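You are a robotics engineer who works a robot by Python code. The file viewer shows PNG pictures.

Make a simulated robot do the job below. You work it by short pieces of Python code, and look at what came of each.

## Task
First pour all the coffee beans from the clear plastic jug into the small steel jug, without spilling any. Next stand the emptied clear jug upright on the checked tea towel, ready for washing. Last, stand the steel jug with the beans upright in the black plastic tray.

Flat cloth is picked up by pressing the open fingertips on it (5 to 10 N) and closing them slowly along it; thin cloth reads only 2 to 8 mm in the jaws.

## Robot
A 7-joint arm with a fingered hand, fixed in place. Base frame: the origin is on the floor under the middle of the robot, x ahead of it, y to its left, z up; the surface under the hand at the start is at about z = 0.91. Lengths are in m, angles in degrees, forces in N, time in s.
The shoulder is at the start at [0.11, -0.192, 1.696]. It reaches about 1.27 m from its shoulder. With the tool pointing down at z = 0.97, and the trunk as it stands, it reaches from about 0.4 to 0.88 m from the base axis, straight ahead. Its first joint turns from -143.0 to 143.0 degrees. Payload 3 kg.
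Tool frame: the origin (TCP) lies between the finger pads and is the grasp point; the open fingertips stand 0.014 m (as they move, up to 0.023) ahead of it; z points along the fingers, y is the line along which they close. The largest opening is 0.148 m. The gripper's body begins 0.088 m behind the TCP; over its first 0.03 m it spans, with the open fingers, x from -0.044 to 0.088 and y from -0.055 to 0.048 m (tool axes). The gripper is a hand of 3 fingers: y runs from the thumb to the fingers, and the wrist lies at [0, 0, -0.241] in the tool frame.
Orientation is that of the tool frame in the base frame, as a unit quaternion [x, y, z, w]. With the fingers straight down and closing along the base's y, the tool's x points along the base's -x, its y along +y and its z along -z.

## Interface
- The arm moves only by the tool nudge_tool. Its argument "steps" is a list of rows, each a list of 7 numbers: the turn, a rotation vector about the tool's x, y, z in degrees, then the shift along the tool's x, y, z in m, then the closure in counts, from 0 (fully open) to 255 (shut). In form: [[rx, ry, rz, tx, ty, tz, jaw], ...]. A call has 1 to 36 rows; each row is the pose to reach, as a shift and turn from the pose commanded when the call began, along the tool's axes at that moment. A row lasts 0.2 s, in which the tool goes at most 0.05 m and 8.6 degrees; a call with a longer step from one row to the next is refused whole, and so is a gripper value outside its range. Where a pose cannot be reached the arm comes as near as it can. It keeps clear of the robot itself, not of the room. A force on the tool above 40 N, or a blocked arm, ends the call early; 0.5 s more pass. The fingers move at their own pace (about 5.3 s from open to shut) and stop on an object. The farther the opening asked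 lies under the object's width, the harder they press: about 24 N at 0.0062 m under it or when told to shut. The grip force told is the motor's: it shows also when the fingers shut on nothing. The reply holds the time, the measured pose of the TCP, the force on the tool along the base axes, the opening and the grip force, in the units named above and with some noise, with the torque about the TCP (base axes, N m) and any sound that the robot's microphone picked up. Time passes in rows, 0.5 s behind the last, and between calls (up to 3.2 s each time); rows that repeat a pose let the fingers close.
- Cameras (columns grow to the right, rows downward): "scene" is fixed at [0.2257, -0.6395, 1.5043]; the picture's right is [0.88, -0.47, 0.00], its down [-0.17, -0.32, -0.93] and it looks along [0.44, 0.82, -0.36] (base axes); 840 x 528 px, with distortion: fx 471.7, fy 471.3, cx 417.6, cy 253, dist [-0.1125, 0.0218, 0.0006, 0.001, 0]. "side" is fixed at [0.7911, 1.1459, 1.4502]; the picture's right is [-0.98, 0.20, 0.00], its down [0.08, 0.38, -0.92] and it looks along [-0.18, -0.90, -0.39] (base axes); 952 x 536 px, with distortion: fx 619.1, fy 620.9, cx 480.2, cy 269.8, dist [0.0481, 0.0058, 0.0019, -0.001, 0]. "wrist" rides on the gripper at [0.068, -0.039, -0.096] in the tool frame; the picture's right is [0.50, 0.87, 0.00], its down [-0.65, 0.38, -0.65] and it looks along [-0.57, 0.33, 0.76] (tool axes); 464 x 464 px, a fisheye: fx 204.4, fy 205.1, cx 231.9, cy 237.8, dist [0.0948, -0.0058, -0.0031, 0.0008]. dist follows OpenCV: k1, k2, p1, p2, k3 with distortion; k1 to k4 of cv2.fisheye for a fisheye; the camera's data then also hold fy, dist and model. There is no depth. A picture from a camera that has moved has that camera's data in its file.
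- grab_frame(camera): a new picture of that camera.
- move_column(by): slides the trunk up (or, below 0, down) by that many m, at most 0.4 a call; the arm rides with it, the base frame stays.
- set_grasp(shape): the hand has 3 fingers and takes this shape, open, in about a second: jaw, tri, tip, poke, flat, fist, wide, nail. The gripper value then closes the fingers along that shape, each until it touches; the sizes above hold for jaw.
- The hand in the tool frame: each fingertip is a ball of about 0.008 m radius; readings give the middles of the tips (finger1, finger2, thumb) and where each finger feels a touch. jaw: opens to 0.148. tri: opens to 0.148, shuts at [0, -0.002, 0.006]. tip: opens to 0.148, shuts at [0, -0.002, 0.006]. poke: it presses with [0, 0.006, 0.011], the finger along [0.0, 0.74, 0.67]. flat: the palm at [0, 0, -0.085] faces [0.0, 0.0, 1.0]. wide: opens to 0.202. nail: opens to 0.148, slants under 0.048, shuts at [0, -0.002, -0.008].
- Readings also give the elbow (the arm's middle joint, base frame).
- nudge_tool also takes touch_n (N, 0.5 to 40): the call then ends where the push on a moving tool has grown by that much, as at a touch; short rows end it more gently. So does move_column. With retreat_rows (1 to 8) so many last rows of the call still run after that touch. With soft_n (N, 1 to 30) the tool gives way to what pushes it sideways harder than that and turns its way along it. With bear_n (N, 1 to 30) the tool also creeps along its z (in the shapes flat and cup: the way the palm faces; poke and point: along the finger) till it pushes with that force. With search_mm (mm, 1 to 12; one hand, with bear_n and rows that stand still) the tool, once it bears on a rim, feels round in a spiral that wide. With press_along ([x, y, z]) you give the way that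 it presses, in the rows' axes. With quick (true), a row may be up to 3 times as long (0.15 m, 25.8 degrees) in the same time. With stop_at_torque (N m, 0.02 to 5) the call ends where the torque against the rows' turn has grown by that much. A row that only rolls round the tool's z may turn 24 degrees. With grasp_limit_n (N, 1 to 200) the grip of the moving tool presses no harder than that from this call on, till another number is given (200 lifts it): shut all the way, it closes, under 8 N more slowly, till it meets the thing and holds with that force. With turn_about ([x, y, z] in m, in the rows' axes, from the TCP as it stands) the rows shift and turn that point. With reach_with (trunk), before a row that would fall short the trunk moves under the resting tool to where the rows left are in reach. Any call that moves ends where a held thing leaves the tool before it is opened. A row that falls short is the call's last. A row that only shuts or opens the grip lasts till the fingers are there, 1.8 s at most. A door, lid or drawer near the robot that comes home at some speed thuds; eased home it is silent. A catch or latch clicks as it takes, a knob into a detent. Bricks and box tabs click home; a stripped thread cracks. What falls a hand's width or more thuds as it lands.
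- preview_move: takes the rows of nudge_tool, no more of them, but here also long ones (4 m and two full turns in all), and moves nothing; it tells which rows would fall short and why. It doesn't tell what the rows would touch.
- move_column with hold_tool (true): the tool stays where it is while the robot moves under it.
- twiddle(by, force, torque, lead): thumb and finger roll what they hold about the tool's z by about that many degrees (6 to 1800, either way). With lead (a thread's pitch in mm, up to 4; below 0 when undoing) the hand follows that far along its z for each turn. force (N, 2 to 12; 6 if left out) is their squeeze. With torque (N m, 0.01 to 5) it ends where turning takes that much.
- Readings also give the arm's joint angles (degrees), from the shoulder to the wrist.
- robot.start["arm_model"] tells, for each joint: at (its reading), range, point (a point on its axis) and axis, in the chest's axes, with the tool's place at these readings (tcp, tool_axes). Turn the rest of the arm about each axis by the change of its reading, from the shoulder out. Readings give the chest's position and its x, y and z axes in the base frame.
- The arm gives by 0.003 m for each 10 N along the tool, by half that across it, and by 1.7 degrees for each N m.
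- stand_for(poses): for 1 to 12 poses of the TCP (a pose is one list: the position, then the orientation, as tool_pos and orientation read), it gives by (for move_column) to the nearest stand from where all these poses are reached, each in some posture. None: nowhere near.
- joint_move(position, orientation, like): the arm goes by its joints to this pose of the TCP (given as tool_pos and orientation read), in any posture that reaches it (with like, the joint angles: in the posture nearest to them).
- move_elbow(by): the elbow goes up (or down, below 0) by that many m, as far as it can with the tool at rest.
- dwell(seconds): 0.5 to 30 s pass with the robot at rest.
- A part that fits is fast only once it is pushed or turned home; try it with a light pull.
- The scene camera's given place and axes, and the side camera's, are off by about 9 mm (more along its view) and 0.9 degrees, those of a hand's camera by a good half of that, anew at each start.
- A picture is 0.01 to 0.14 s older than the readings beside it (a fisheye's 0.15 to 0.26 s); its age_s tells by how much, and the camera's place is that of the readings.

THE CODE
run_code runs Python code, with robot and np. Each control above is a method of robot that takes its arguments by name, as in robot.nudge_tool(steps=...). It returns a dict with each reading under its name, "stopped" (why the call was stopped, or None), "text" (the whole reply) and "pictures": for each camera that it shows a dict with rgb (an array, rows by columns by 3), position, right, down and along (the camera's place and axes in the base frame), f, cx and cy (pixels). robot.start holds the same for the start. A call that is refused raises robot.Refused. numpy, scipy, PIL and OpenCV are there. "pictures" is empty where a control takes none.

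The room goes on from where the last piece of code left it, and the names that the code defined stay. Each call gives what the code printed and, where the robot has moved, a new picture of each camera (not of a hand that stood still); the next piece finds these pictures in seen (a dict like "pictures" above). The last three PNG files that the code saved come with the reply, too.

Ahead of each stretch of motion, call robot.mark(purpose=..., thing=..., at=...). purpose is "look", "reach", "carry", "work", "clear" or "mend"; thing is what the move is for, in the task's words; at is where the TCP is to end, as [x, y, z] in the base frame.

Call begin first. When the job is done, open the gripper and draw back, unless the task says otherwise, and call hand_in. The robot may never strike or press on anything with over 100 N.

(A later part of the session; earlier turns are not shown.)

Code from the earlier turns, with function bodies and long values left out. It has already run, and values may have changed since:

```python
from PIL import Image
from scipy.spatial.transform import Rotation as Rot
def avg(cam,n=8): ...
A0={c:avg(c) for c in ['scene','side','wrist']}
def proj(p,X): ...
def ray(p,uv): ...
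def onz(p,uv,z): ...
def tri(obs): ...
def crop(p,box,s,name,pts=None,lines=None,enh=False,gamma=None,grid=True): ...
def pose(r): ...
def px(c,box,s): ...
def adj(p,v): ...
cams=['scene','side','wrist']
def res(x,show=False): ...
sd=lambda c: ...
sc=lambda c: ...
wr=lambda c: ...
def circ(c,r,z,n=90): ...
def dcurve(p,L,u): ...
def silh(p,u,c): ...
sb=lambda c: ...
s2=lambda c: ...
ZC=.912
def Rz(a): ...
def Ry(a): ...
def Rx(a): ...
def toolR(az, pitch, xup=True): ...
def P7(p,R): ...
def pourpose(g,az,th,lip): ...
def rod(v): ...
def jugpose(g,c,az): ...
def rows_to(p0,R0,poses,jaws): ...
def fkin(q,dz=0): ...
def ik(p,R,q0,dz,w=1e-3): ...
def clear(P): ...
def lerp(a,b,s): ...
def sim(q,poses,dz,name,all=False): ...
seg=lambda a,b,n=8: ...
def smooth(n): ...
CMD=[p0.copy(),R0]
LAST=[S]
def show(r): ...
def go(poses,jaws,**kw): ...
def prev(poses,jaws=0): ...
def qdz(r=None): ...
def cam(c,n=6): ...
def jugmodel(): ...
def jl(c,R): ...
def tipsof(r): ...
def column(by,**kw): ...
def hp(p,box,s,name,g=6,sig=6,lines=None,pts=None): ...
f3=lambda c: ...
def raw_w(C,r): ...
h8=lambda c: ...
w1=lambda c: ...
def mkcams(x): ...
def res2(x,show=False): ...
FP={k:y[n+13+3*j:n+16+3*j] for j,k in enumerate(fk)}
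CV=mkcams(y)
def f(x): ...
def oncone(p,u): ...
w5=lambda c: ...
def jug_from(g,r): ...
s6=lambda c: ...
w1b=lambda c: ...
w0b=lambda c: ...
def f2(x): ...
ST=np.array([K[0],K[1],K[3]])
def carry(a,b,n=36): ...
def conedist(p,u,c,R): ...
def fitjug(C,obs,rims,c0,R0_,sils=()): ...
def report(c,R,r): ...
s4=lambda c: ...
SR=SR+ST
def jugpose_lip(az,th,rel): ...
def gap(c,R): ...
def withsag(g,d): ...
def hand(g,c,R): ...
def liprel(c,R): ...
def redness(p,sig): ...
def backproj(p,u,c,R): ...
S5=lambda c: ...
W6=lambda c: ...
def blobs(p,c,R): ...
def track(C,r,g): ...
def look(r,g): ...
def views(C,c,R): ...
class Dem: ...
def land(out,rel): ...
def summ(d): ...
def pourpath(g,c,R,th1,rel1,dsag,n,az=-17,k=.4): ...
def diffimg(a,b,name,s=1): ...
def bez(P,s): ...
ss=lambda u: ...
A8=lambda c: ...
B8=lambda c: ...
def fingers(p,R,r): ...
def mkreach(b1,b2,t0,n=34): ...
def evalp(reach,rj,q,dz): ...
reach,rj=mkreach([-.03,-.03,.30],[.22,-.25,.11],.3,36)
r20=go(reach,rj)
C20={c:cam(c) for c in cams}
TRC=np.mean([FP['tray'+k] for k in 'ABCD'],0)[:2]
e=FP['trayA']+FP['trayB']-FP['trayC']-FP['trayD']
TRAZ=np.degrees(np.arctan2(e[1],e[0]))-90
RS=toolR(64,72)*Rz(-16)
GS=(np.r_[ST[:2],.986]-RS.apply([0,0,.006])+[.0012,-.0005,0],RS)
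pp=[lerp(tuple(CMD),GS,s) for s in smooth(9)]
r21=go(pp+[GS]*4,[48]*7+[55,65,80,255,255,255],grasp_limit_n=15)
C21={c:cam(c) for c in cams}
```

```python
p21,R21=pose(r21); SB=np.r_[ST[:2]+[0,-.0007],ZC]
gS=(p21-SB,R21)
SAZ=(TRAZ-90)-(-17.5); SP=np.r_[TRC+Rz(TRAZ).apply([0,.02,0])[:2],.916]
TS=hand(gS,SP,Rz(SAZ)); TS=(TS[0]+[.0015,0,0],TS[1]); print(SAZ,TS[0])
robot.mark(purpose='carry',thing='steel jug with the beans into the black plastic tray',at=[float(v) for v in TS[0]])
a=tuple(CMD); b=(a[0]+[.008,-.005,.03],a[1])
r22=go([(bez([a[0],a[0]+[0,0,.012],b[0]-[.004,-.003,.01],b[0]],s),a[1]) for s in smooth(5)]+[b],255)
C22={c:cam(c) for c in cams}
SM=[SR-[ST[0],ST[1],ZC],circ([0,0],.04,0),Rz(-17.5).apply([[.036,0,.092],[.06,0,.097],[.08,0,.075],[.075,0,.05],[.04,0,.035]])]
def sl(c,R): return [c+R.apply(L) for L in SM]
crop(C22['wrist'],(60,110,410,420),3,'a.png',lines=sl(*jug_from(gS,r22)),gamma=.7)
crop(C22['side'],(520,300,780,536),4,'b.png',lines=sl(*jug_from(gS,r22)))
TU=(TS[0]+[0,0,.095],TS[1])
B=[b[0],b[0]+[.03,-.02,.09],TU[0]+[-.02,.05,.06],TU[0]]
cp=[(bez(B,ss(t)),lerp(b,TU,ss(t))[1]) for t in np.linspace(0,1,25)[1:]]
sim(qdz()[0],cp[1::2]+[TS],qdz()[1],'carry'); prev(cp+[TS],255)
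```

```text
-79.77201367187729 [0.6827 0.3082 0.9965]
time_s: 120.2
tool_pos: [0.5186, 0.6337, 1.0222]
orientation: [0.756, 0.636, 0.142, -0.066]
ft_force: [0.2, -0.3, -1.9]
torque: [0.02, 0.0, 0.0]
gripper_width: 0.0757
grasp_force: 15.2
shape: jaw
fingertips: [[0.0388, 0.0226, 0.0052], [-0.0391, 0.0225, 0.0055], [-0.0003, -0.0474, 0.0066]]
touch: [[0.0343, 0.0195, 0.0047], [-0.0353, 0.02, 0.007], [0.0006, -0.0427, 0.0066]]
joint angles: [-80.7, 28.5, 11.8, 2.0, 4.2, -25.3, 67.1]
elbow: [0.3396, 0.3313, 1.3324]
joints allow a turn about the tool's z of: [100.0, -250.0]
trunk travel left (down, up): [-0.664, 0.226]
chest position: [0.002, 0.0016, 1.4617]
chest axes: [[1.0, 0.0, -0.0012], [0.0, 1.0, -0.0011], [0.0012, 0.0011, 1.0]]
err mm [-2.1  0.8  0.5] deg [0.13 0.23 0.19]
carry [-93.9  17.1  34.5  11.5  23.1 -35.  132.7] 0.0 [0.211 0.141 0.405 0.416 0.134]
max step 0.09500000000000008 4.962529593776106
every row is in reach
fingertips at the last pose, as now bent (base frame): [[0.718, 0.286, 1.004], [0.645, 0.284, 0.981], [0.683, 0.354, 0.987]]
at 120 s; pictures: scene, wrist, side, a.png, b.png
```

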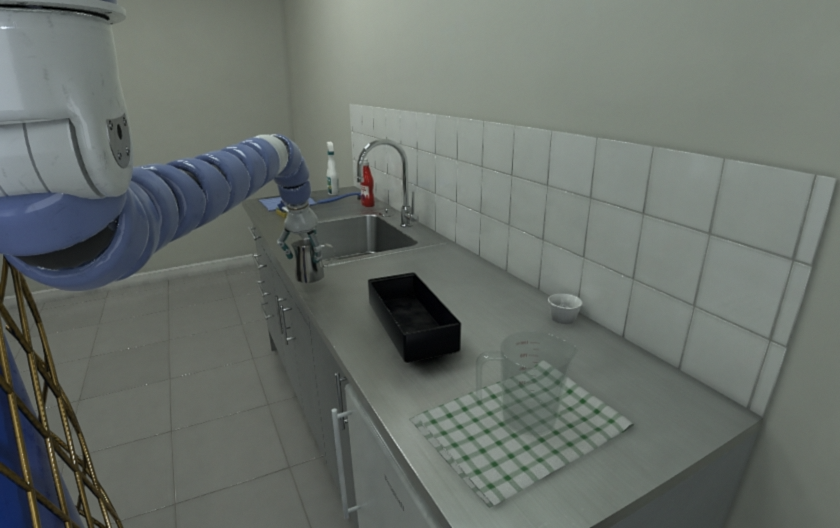

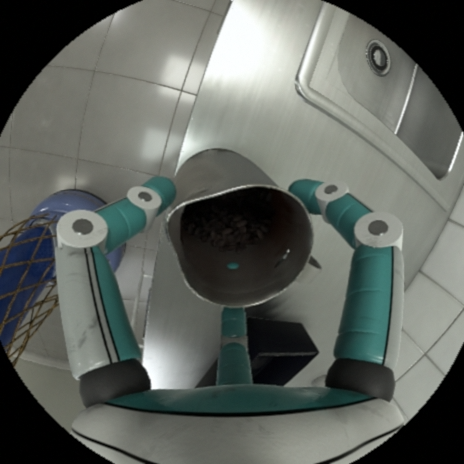

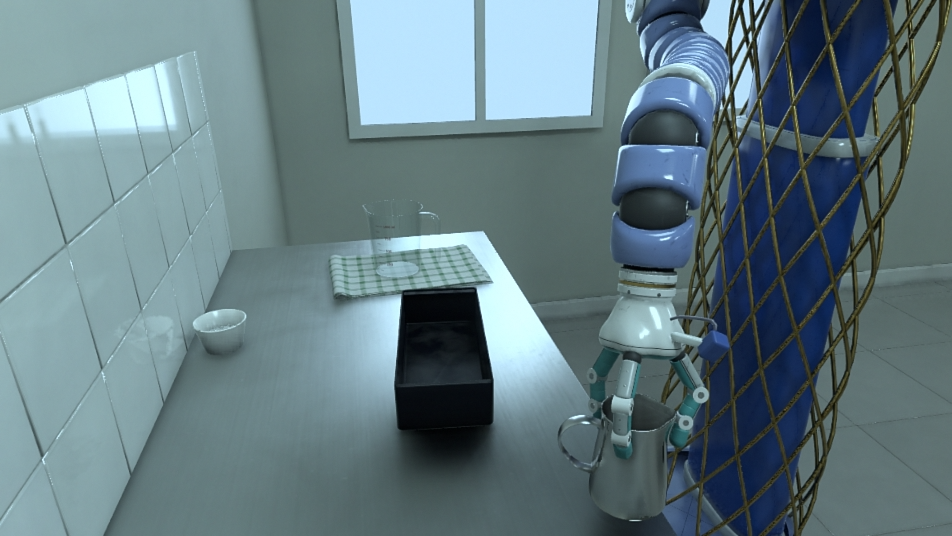

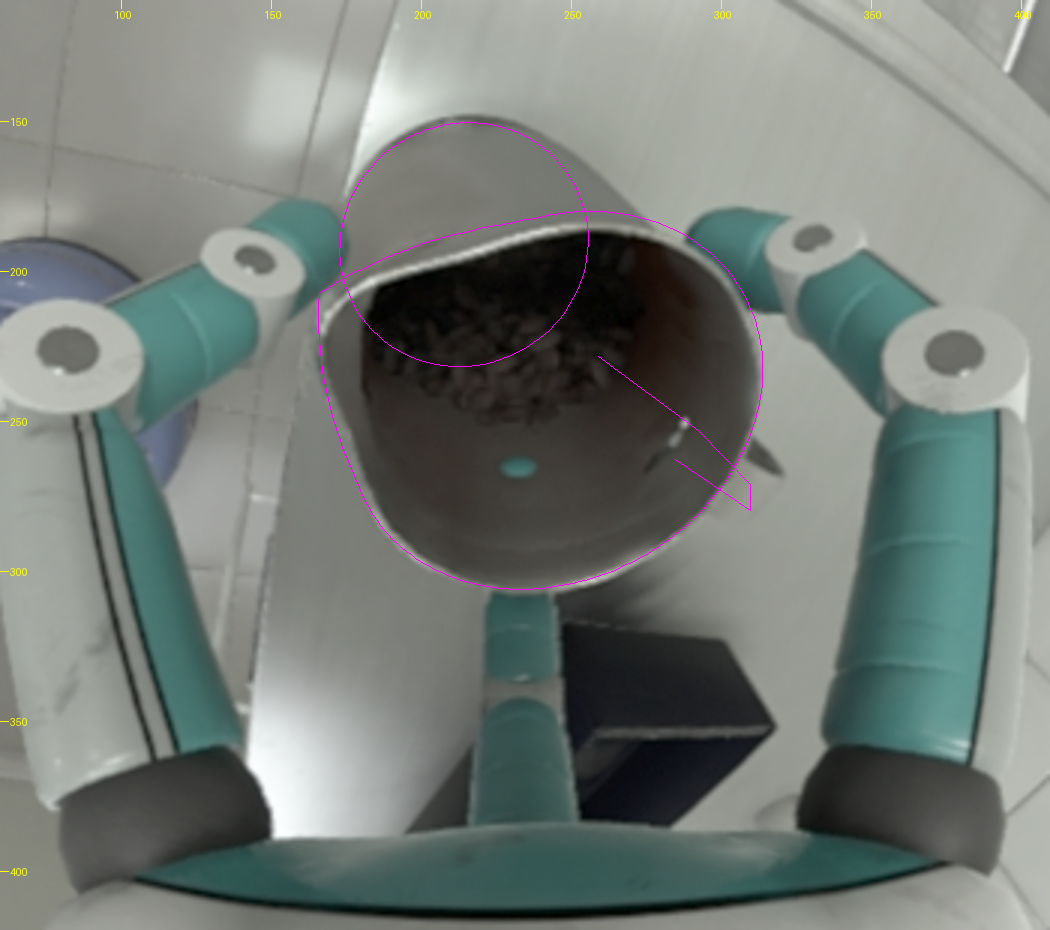

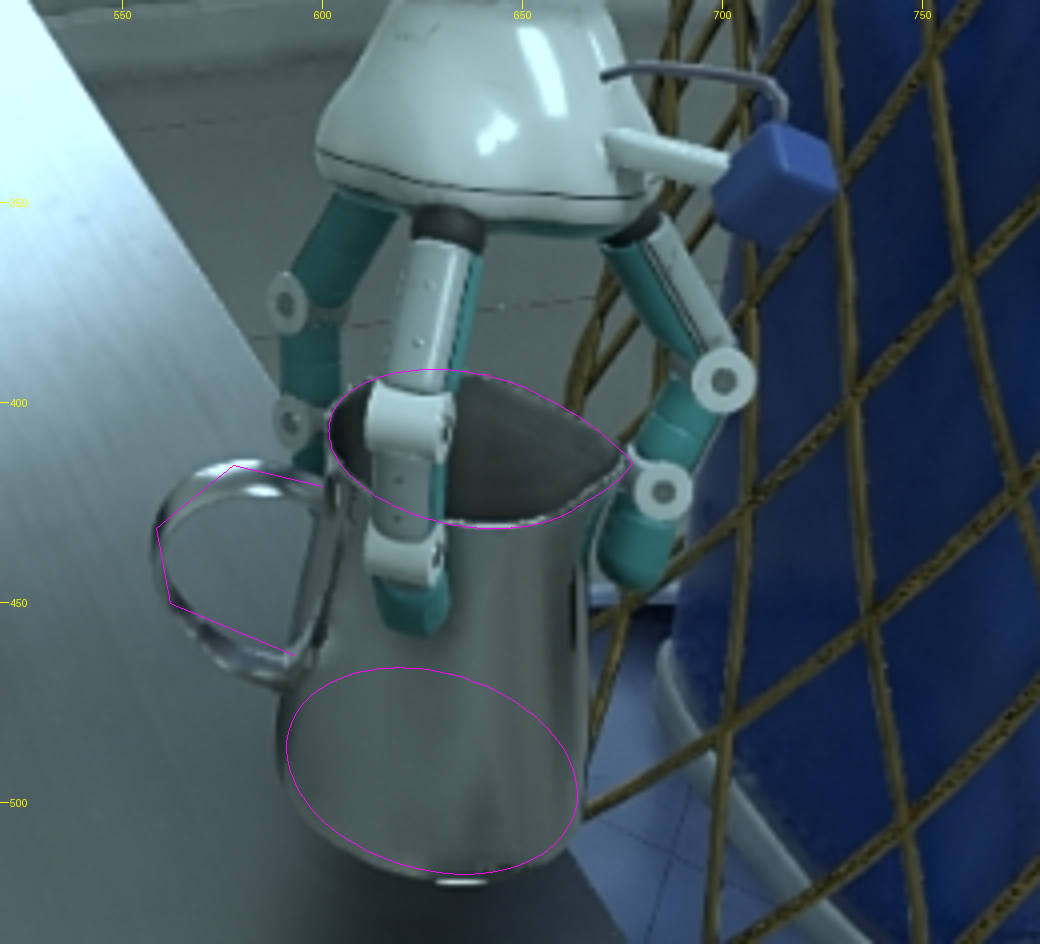

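```python
b=tuple(CMD); n=34; cp=[]
for t in np.linspace(0,1,n+1)[1:]:
    s=ss(t/.76); p=b[0]+(TS[0]-b[0])*s
    zt=1.105; p[2]=b[0][2]+(zt-b[0][2])*ss(t/.3)+(TS[0][2]+.009-zt)*ss((t-.6)/.4)
    cp.append((p,lerp(b,TS,s)[1]))
body=np.vstack([circ([0,0],.043,z,40) for z in (0,.02,.04,.06)]+[SM[2]]); m=9
for p,Rt in cp:
    R=Rt*gS[1].inv(); X=Rz(-TRAZ).apply(p+R.apply(body-gS[0])-np.r_[TRC,0])
    dxy=np.abs(np.maximum(np.abs(X[:,0])-.063,np.abs(X[:,1])-.148)); m=min(m,np.hypot(dxy,np.maximum(X[:,2]-.983,0)).min())
print('min distance to tray wall',m); prev(cp,255)
assert m>.015
r23=go(cp,255)
if not r23['stopped']:
    a=tuple(CMD)
    r24=go([(a[0]+[0,0,-d],a[1]) for d in (.003,.0055,.0075,.009,.010,.011,.012,.013,.014)],255,touch_n=2.5)
C24={c:cam(c) for c in cams}
crop(C24['wrist'],(60,60,410,420),3,'a.png',lines=sl(*jug_from(gS,LAST[0])),gamma=.6)
crop(C24['side'],(360,220,530,440),5,'b.png',lines=sl(*jug_from(gS,LAST[0])),gamma=.6)
```

```text
min distance to tray wall 0.018523933007943416
max step 0.021032953173527685 4.612666342338188
every row is in reach
fingertips at the last pose, as now bent (base frame): [[0.718, 0.286, 1.013], [0.645, 0.284, 0.99], [0.682, 0.354, 0.996]]
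time_s: 128.4
tool_pos: [0.6817, 0.3079, 1.0062]
orientation: [0.988, 0.002, 0.151, 0.04]
ft_force: [0.1, -1.0, -2.5]
torque: [0.02, 0.03, -0.01]
gripper_width: 0.0757
grasp_force: 14.4
shape: jaw
fingertips: [[0.0388, 0.0226, 0.0052], [-0.0391, 0.0225, 0.0055], [-0.0003, -0.0474, 0.0066]]
touch: [[0.0342, 0.0197, 0.0041], [-0.0349, 0.0199, 0.0074], [-0.0001, -0.0417, 0.0065]]
joint angles: [-86.4, 16.3, 31.7, 14.8, 24.4, -37.4, 136.4]
elbow: [0.4242, 0.1338, 1.2216]
joints allow a turn about the tool's z of: [40.0, -310.0]
trunk travel left (down, up): [-0.664, 0.226]
chest position: [0.0009, 0.0003, 1.4605]
chest axes: [[1.0, 0.0, -0.0015], [0.0, 1.0, -0.0003], [0.0015, 0.0003, 1.0]]
err mm [-1.  -0.3  0.7] deg [ 0.07  0.03 -0.13]
STOPPED stopped in row 7: the force on the tool changed by as much as was asked; the commanded pose now lies on the row's line, as far along as the tool got
time_s: 130.3
tool_pos: [0.6798, 0.3073, 0.9967]
orientation: [0.988, 0.001, 0.15, 0.04]
ft_force: [0.3, 0.0, -1.5]
torque: [0.03, -0.01, -0.04]
gripper_width: 0.0757
grasp_force: 15.0
shape: jaw
fingertips: [[0.0388, 0.0226, 0.0052], [-0.0388, 0.0226, 0.0059], [-0.0003, -0.0474, 0.0066]]
touch: [[0.0337, 0.0192, 0.0053], [-0.0353, 0.0194, 0.0068], [0.0001, -0.0421, 0.0056]]
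joint angles: [-86.3, 16.2, 31.3, 14.7, 24.2, -37.1, 136.6]
elbow: [0.4249, 0.1357, 1.2178]
joints allow a turn about the tool's z of: [40.0, -310.0]
trunk travel left (down, up): [-0.663, 0.227]
chest position: [0.0009, 0.0003, 1.4605]
chest axes: [[1.0, 0.0, -0.0014], [0.0, 1.0, -0.0003], [0.0014, 0.0003, 1.0]]
stopped in row 7: the force on the tool changed by as much as was asked; the commanded pose now lies on the row's line, as far along as the tool got
err mm [0. 0. 0.] deg [0. 0. 0.]
at 130 s; pictures: scene, wrist, side, a.png, b.png
```

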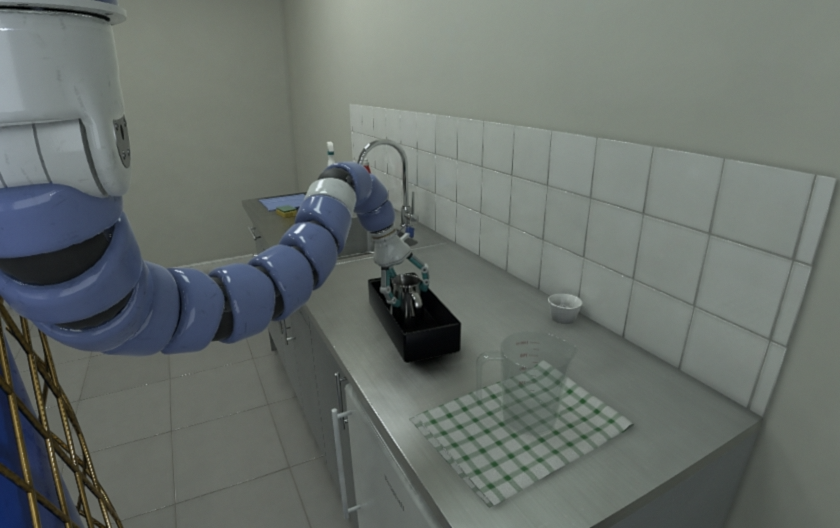

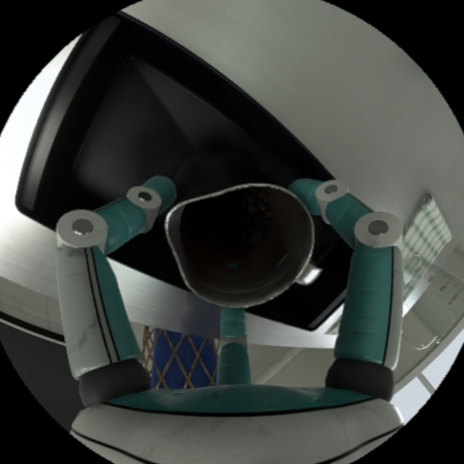

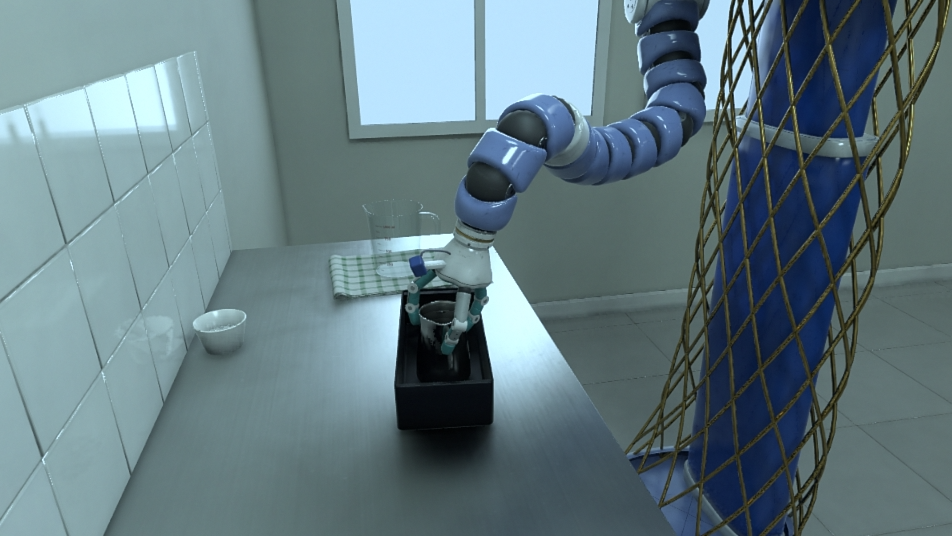

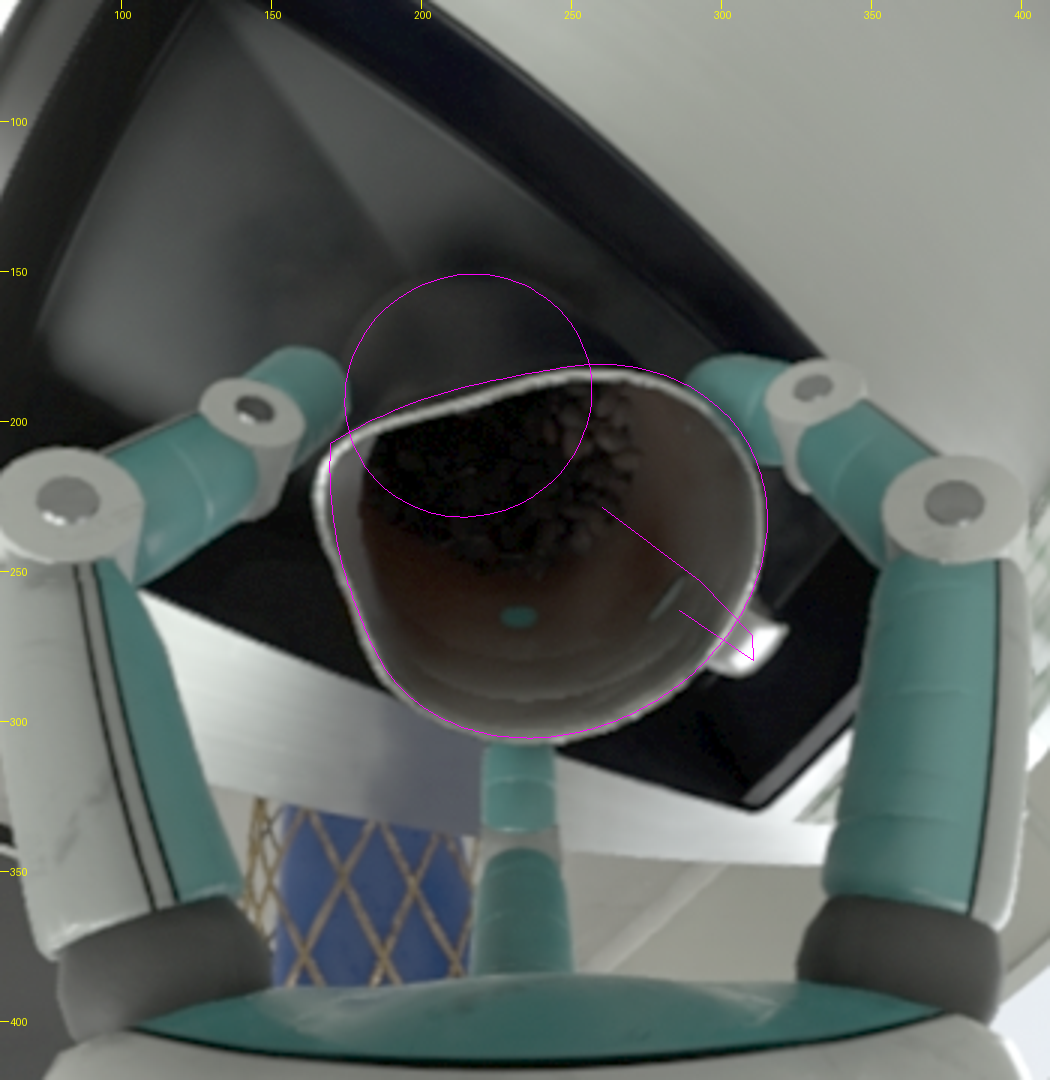

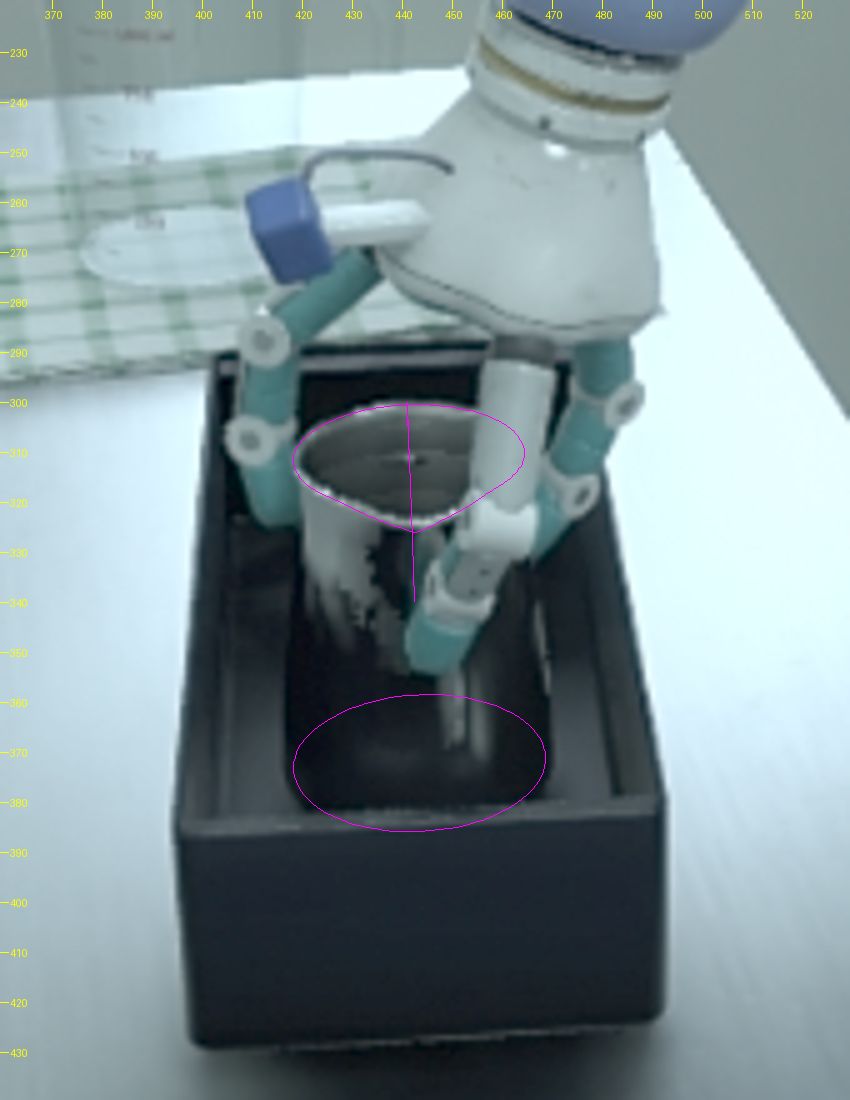

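```python
a=tuple(CMD); e=(a[0]+[0,.01,.16],Rot.from_rotvec([.55,-.83,0]*np.array(np.radians(12)))*a[1])
ts=np.linspace(0,1,13)[1:]
up=[(a[0]+[0,.01*ss((t-.5)/.5),.16*ss(t)],lerp(a,e,ss((t-.35)/.65))[1]) for t in ts]
jw=[86,80,70,60,52]+[48]*7
sim(qdz()[0],up,qdz()[1],'up')
txt=robot.preview_move(steps=rows_to(*a,up,jw))['text']; print(txt); assert 'every row is in reach' in txt
robot.mark(purpose='clear',thing='steel jug with the beans',at=[float(v) for v in e[0]])
r25=go([a,a]+up,[86,86]+jw)
C25={c:cam(c) for c in cams}
crop(C25['wrist'],(40,40,440,420),3,'a.png',gamma=.55)
diffimg(C25['side'],A0['side'],'b.png',1.4); diffimg(C25['scene'],A0['scene'],'c.png',1.6)
```

```text
up [-88.4  17.6  36.   17.8  26.3 -39.  138.7] 0.0153 [0.215 0.145 0.409 0.419 0.28 ]
would fall short: row 8, 9, 10, 11, 12 (row 8: joint 3, 6 at its end (1 is at the shoulder); short by 0.009 m and 1.0 degrees; another posture of the arm reaches the last pose; with reach_with the robot looks for a place from which the rows are in reach)
fingertips at the last pose, as now bent (base frame): [[0.716, 0.295, 1.167], [0.648, 0.297, 1.132], [0.683, 0.365, 1.153]]
Traceback (most recent call last):
  File "code56", line 7, in <module>
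    txt=robot.preview_move(steps=rows_to(*a,up,jw))['text']; print(txt); assert 'every row is in reach' in txt
                                                                                ^^^^^^^^^^^^^^^^^^^^^^^^^^^^^^
AssertionError
at 130 s; pictures: scene, wrist, side
```

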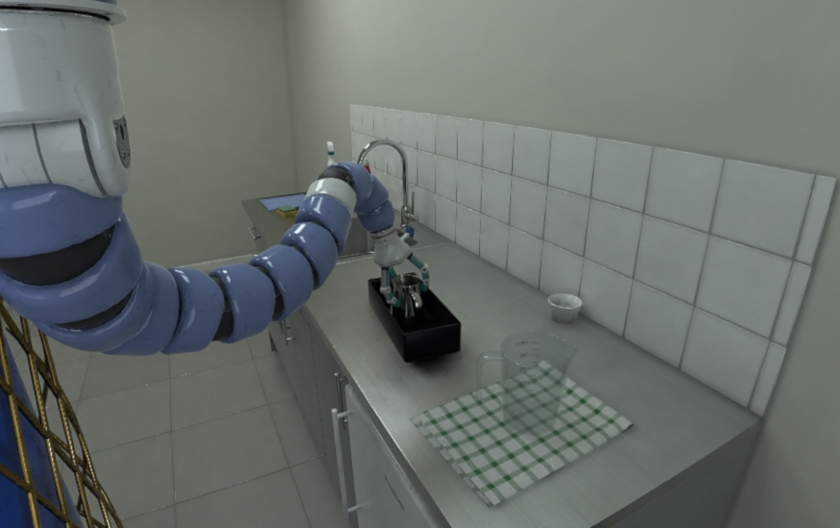

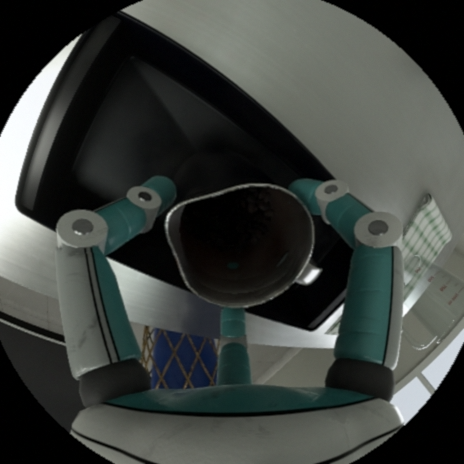

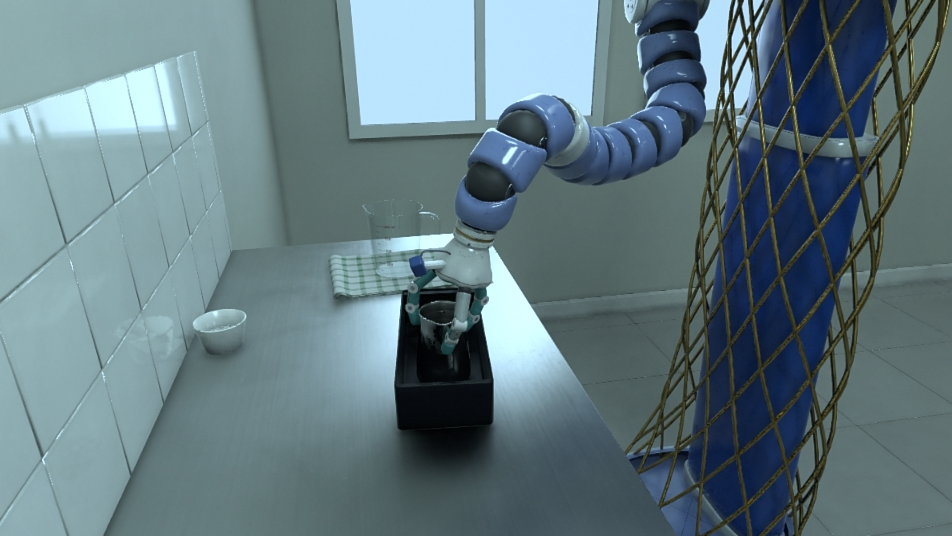

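```python
a=tuple(CMD)
robot.mark(purpose='clear',thing='steel jug with the beans',at=[float(v) for v in a[0]+[0,0,.16]])
r25=go([a],[78])
assert r25['gripper_width']>.097
r26=column(.16)
C26={c:cam(c) for c in cams}
crop(C26['wrist'],(110,90,350,310),5,'a.png',gamma=.5,lines=sl(*jug_from(gS,r24))[:1])
diffimg(C26['side'],A0['side'],'b.png',1.4); diffimg(C26['scene'],A0['scene'],'c.png',1.6)
```

```text
time_s: 131.7
tool_pos: [0.6799, 0.3075, 0.9968]
orientation: [0.988, 0.003, 0.151, 0.039]
ft_force: [0.1, -0.1, -0.2]
mean force: [0.27, -0.14, -0.69]
torque: [-0.03, 0.0, -0.01]
gripper_width: 0.1033
grasp_force: 0.0
shape: jaw
fingertips: [[0.0507, 0.0297, 0.006], [-0.0511, 0.0303, 0.0058], [0.0001, -0.059, 0.0065]]
joint angles: [-86.3, 16.2, 31.3, 14.7, 24.1, -37.1, 136.6]
elbow: [0.4244, 0.1368, 1.2171]
joints allow a turn about the tool's z of: [40.0, -310.0]
trunk travel left (down, up): [-0.663, 0.227]
chest position: [0.0007, 0.0002, 1.4606]
chest axes: [[1.0, 0.0, -0.0013], [0.0, 1.0, -0.0002], [0.0013, 0.0002, 1.0]]
err mm [0.1 0.2 0.1] deg [ 0.08 -0.1   0.25]
time_s: 134.1
tool_pos: [0.681, 0.3085, 1.1549]
orientation: [0.988, 0.002, 0.151, 0.04]
ft_force: [0.0, -0.1, 0.3]
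torque: [0.0, 0.02, -0.04]
gripper_width: 0.1035
grasp_force: 0.0
shape: jaw
fingertips: [[0.0507, 0.0297, 0.006], [-0.0511, 0.0303, 0.0058], [0.0001, -0.059, 0.0065]]
joint angles: [-86.1, 16.1, 31.2, 14.7, 24.1, -37.1, 136.7]
elbow: [0.4244, 0.1378, 1.3776]
trunk travel left (down, up): [-0.823, 0.067]
chest position: [0.0021, 0.0006, 1.6198]
chest axes: [[1.0, 0.0, -0.0013], [0.0, 1.0, -0.0002], [0.0013, 0.0002, 1.0]]
err mm [ 1.2  1.2 -1.8] deg [-0.02 -0.11  0.12]
at 134 s; pictures: scene, wrist, side, a.png, b.png, c.png
```

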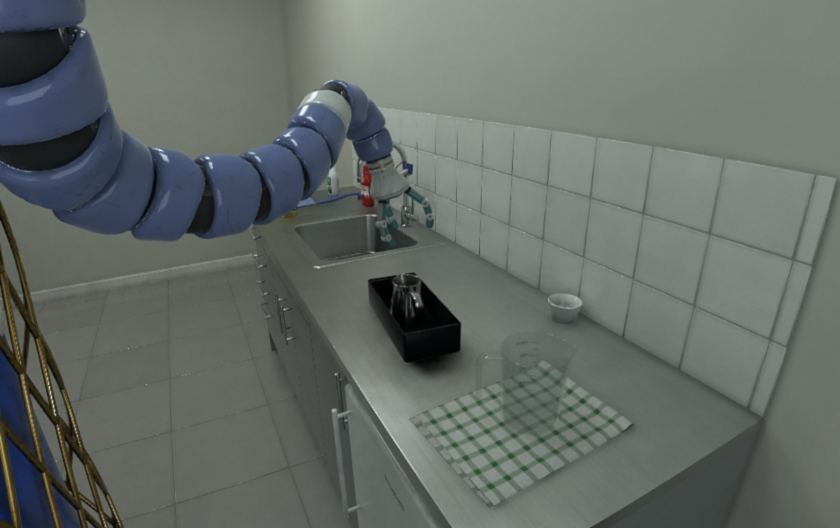

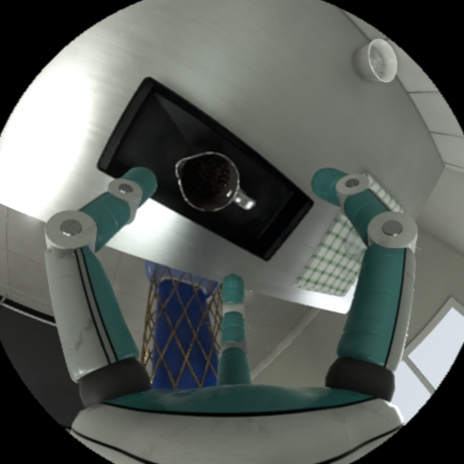

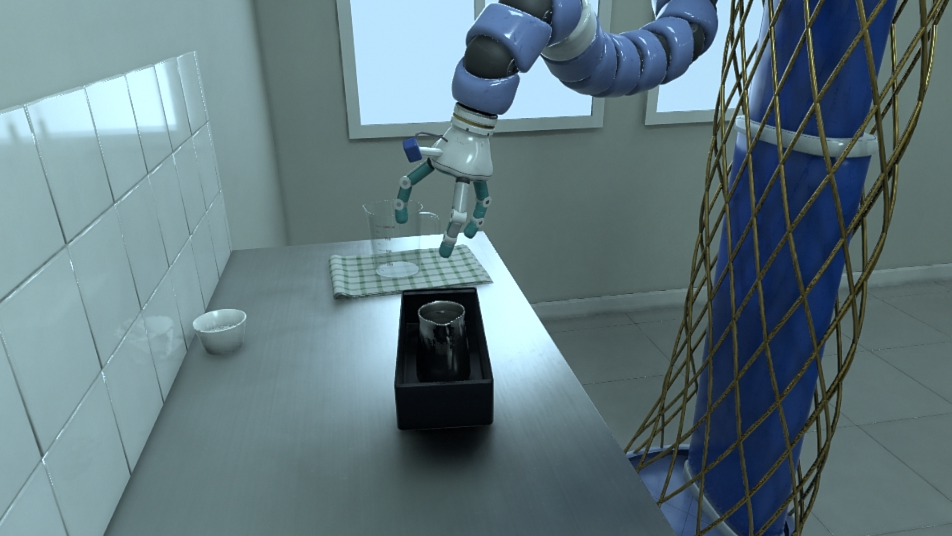

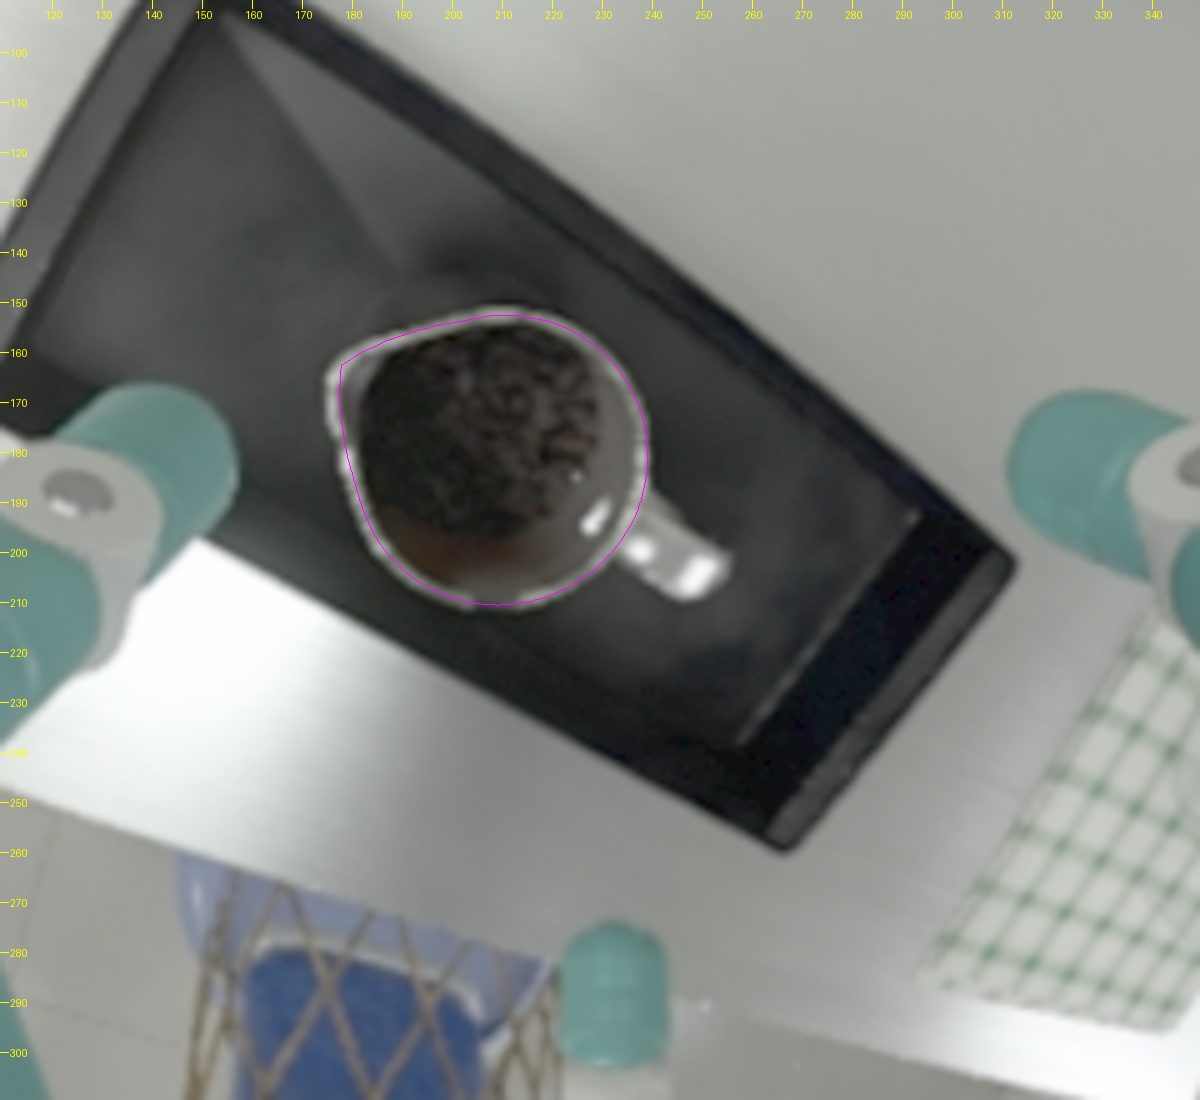

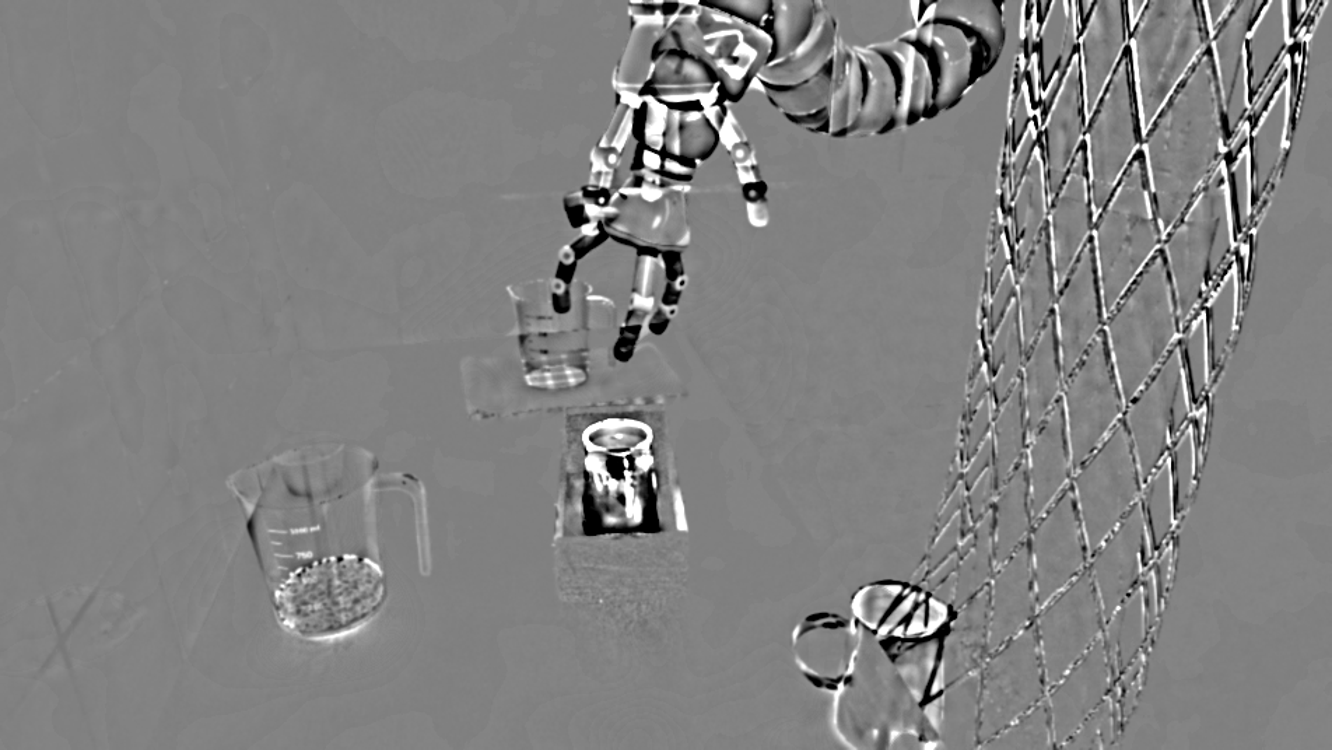

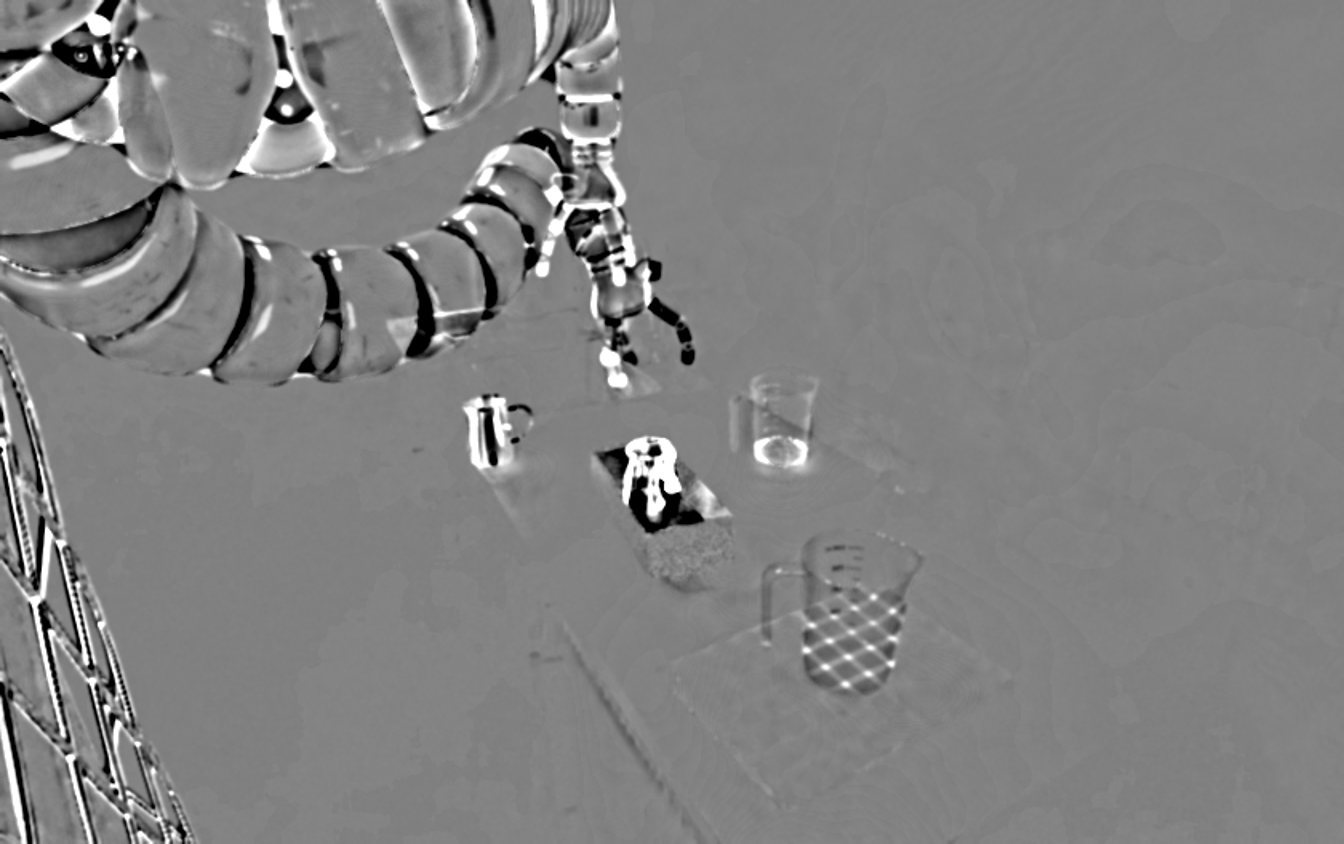

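```python
crop(A0['scene'],(230,250,300,320),9,'t1.png',gamma=.7); crop(C26['scene'],(230,250,300,320),9,'t2.png',gamma=.7)
im=Image.new('RGB',(1260,630)); im.paste(Image.open('t1.png'),(0,0)); im.paste(Image.open('t2.png'),(630,0)); im.save('a.png')
crop(C22['wrist'],(0,0,464,464),3,'b.png',gamma=.8)
crop(C26['scene'],(400,310,650,515),5,'c.png',gamma=.8)
```

```text
at 134 s; pictures: a.png, b.png, c.png
```

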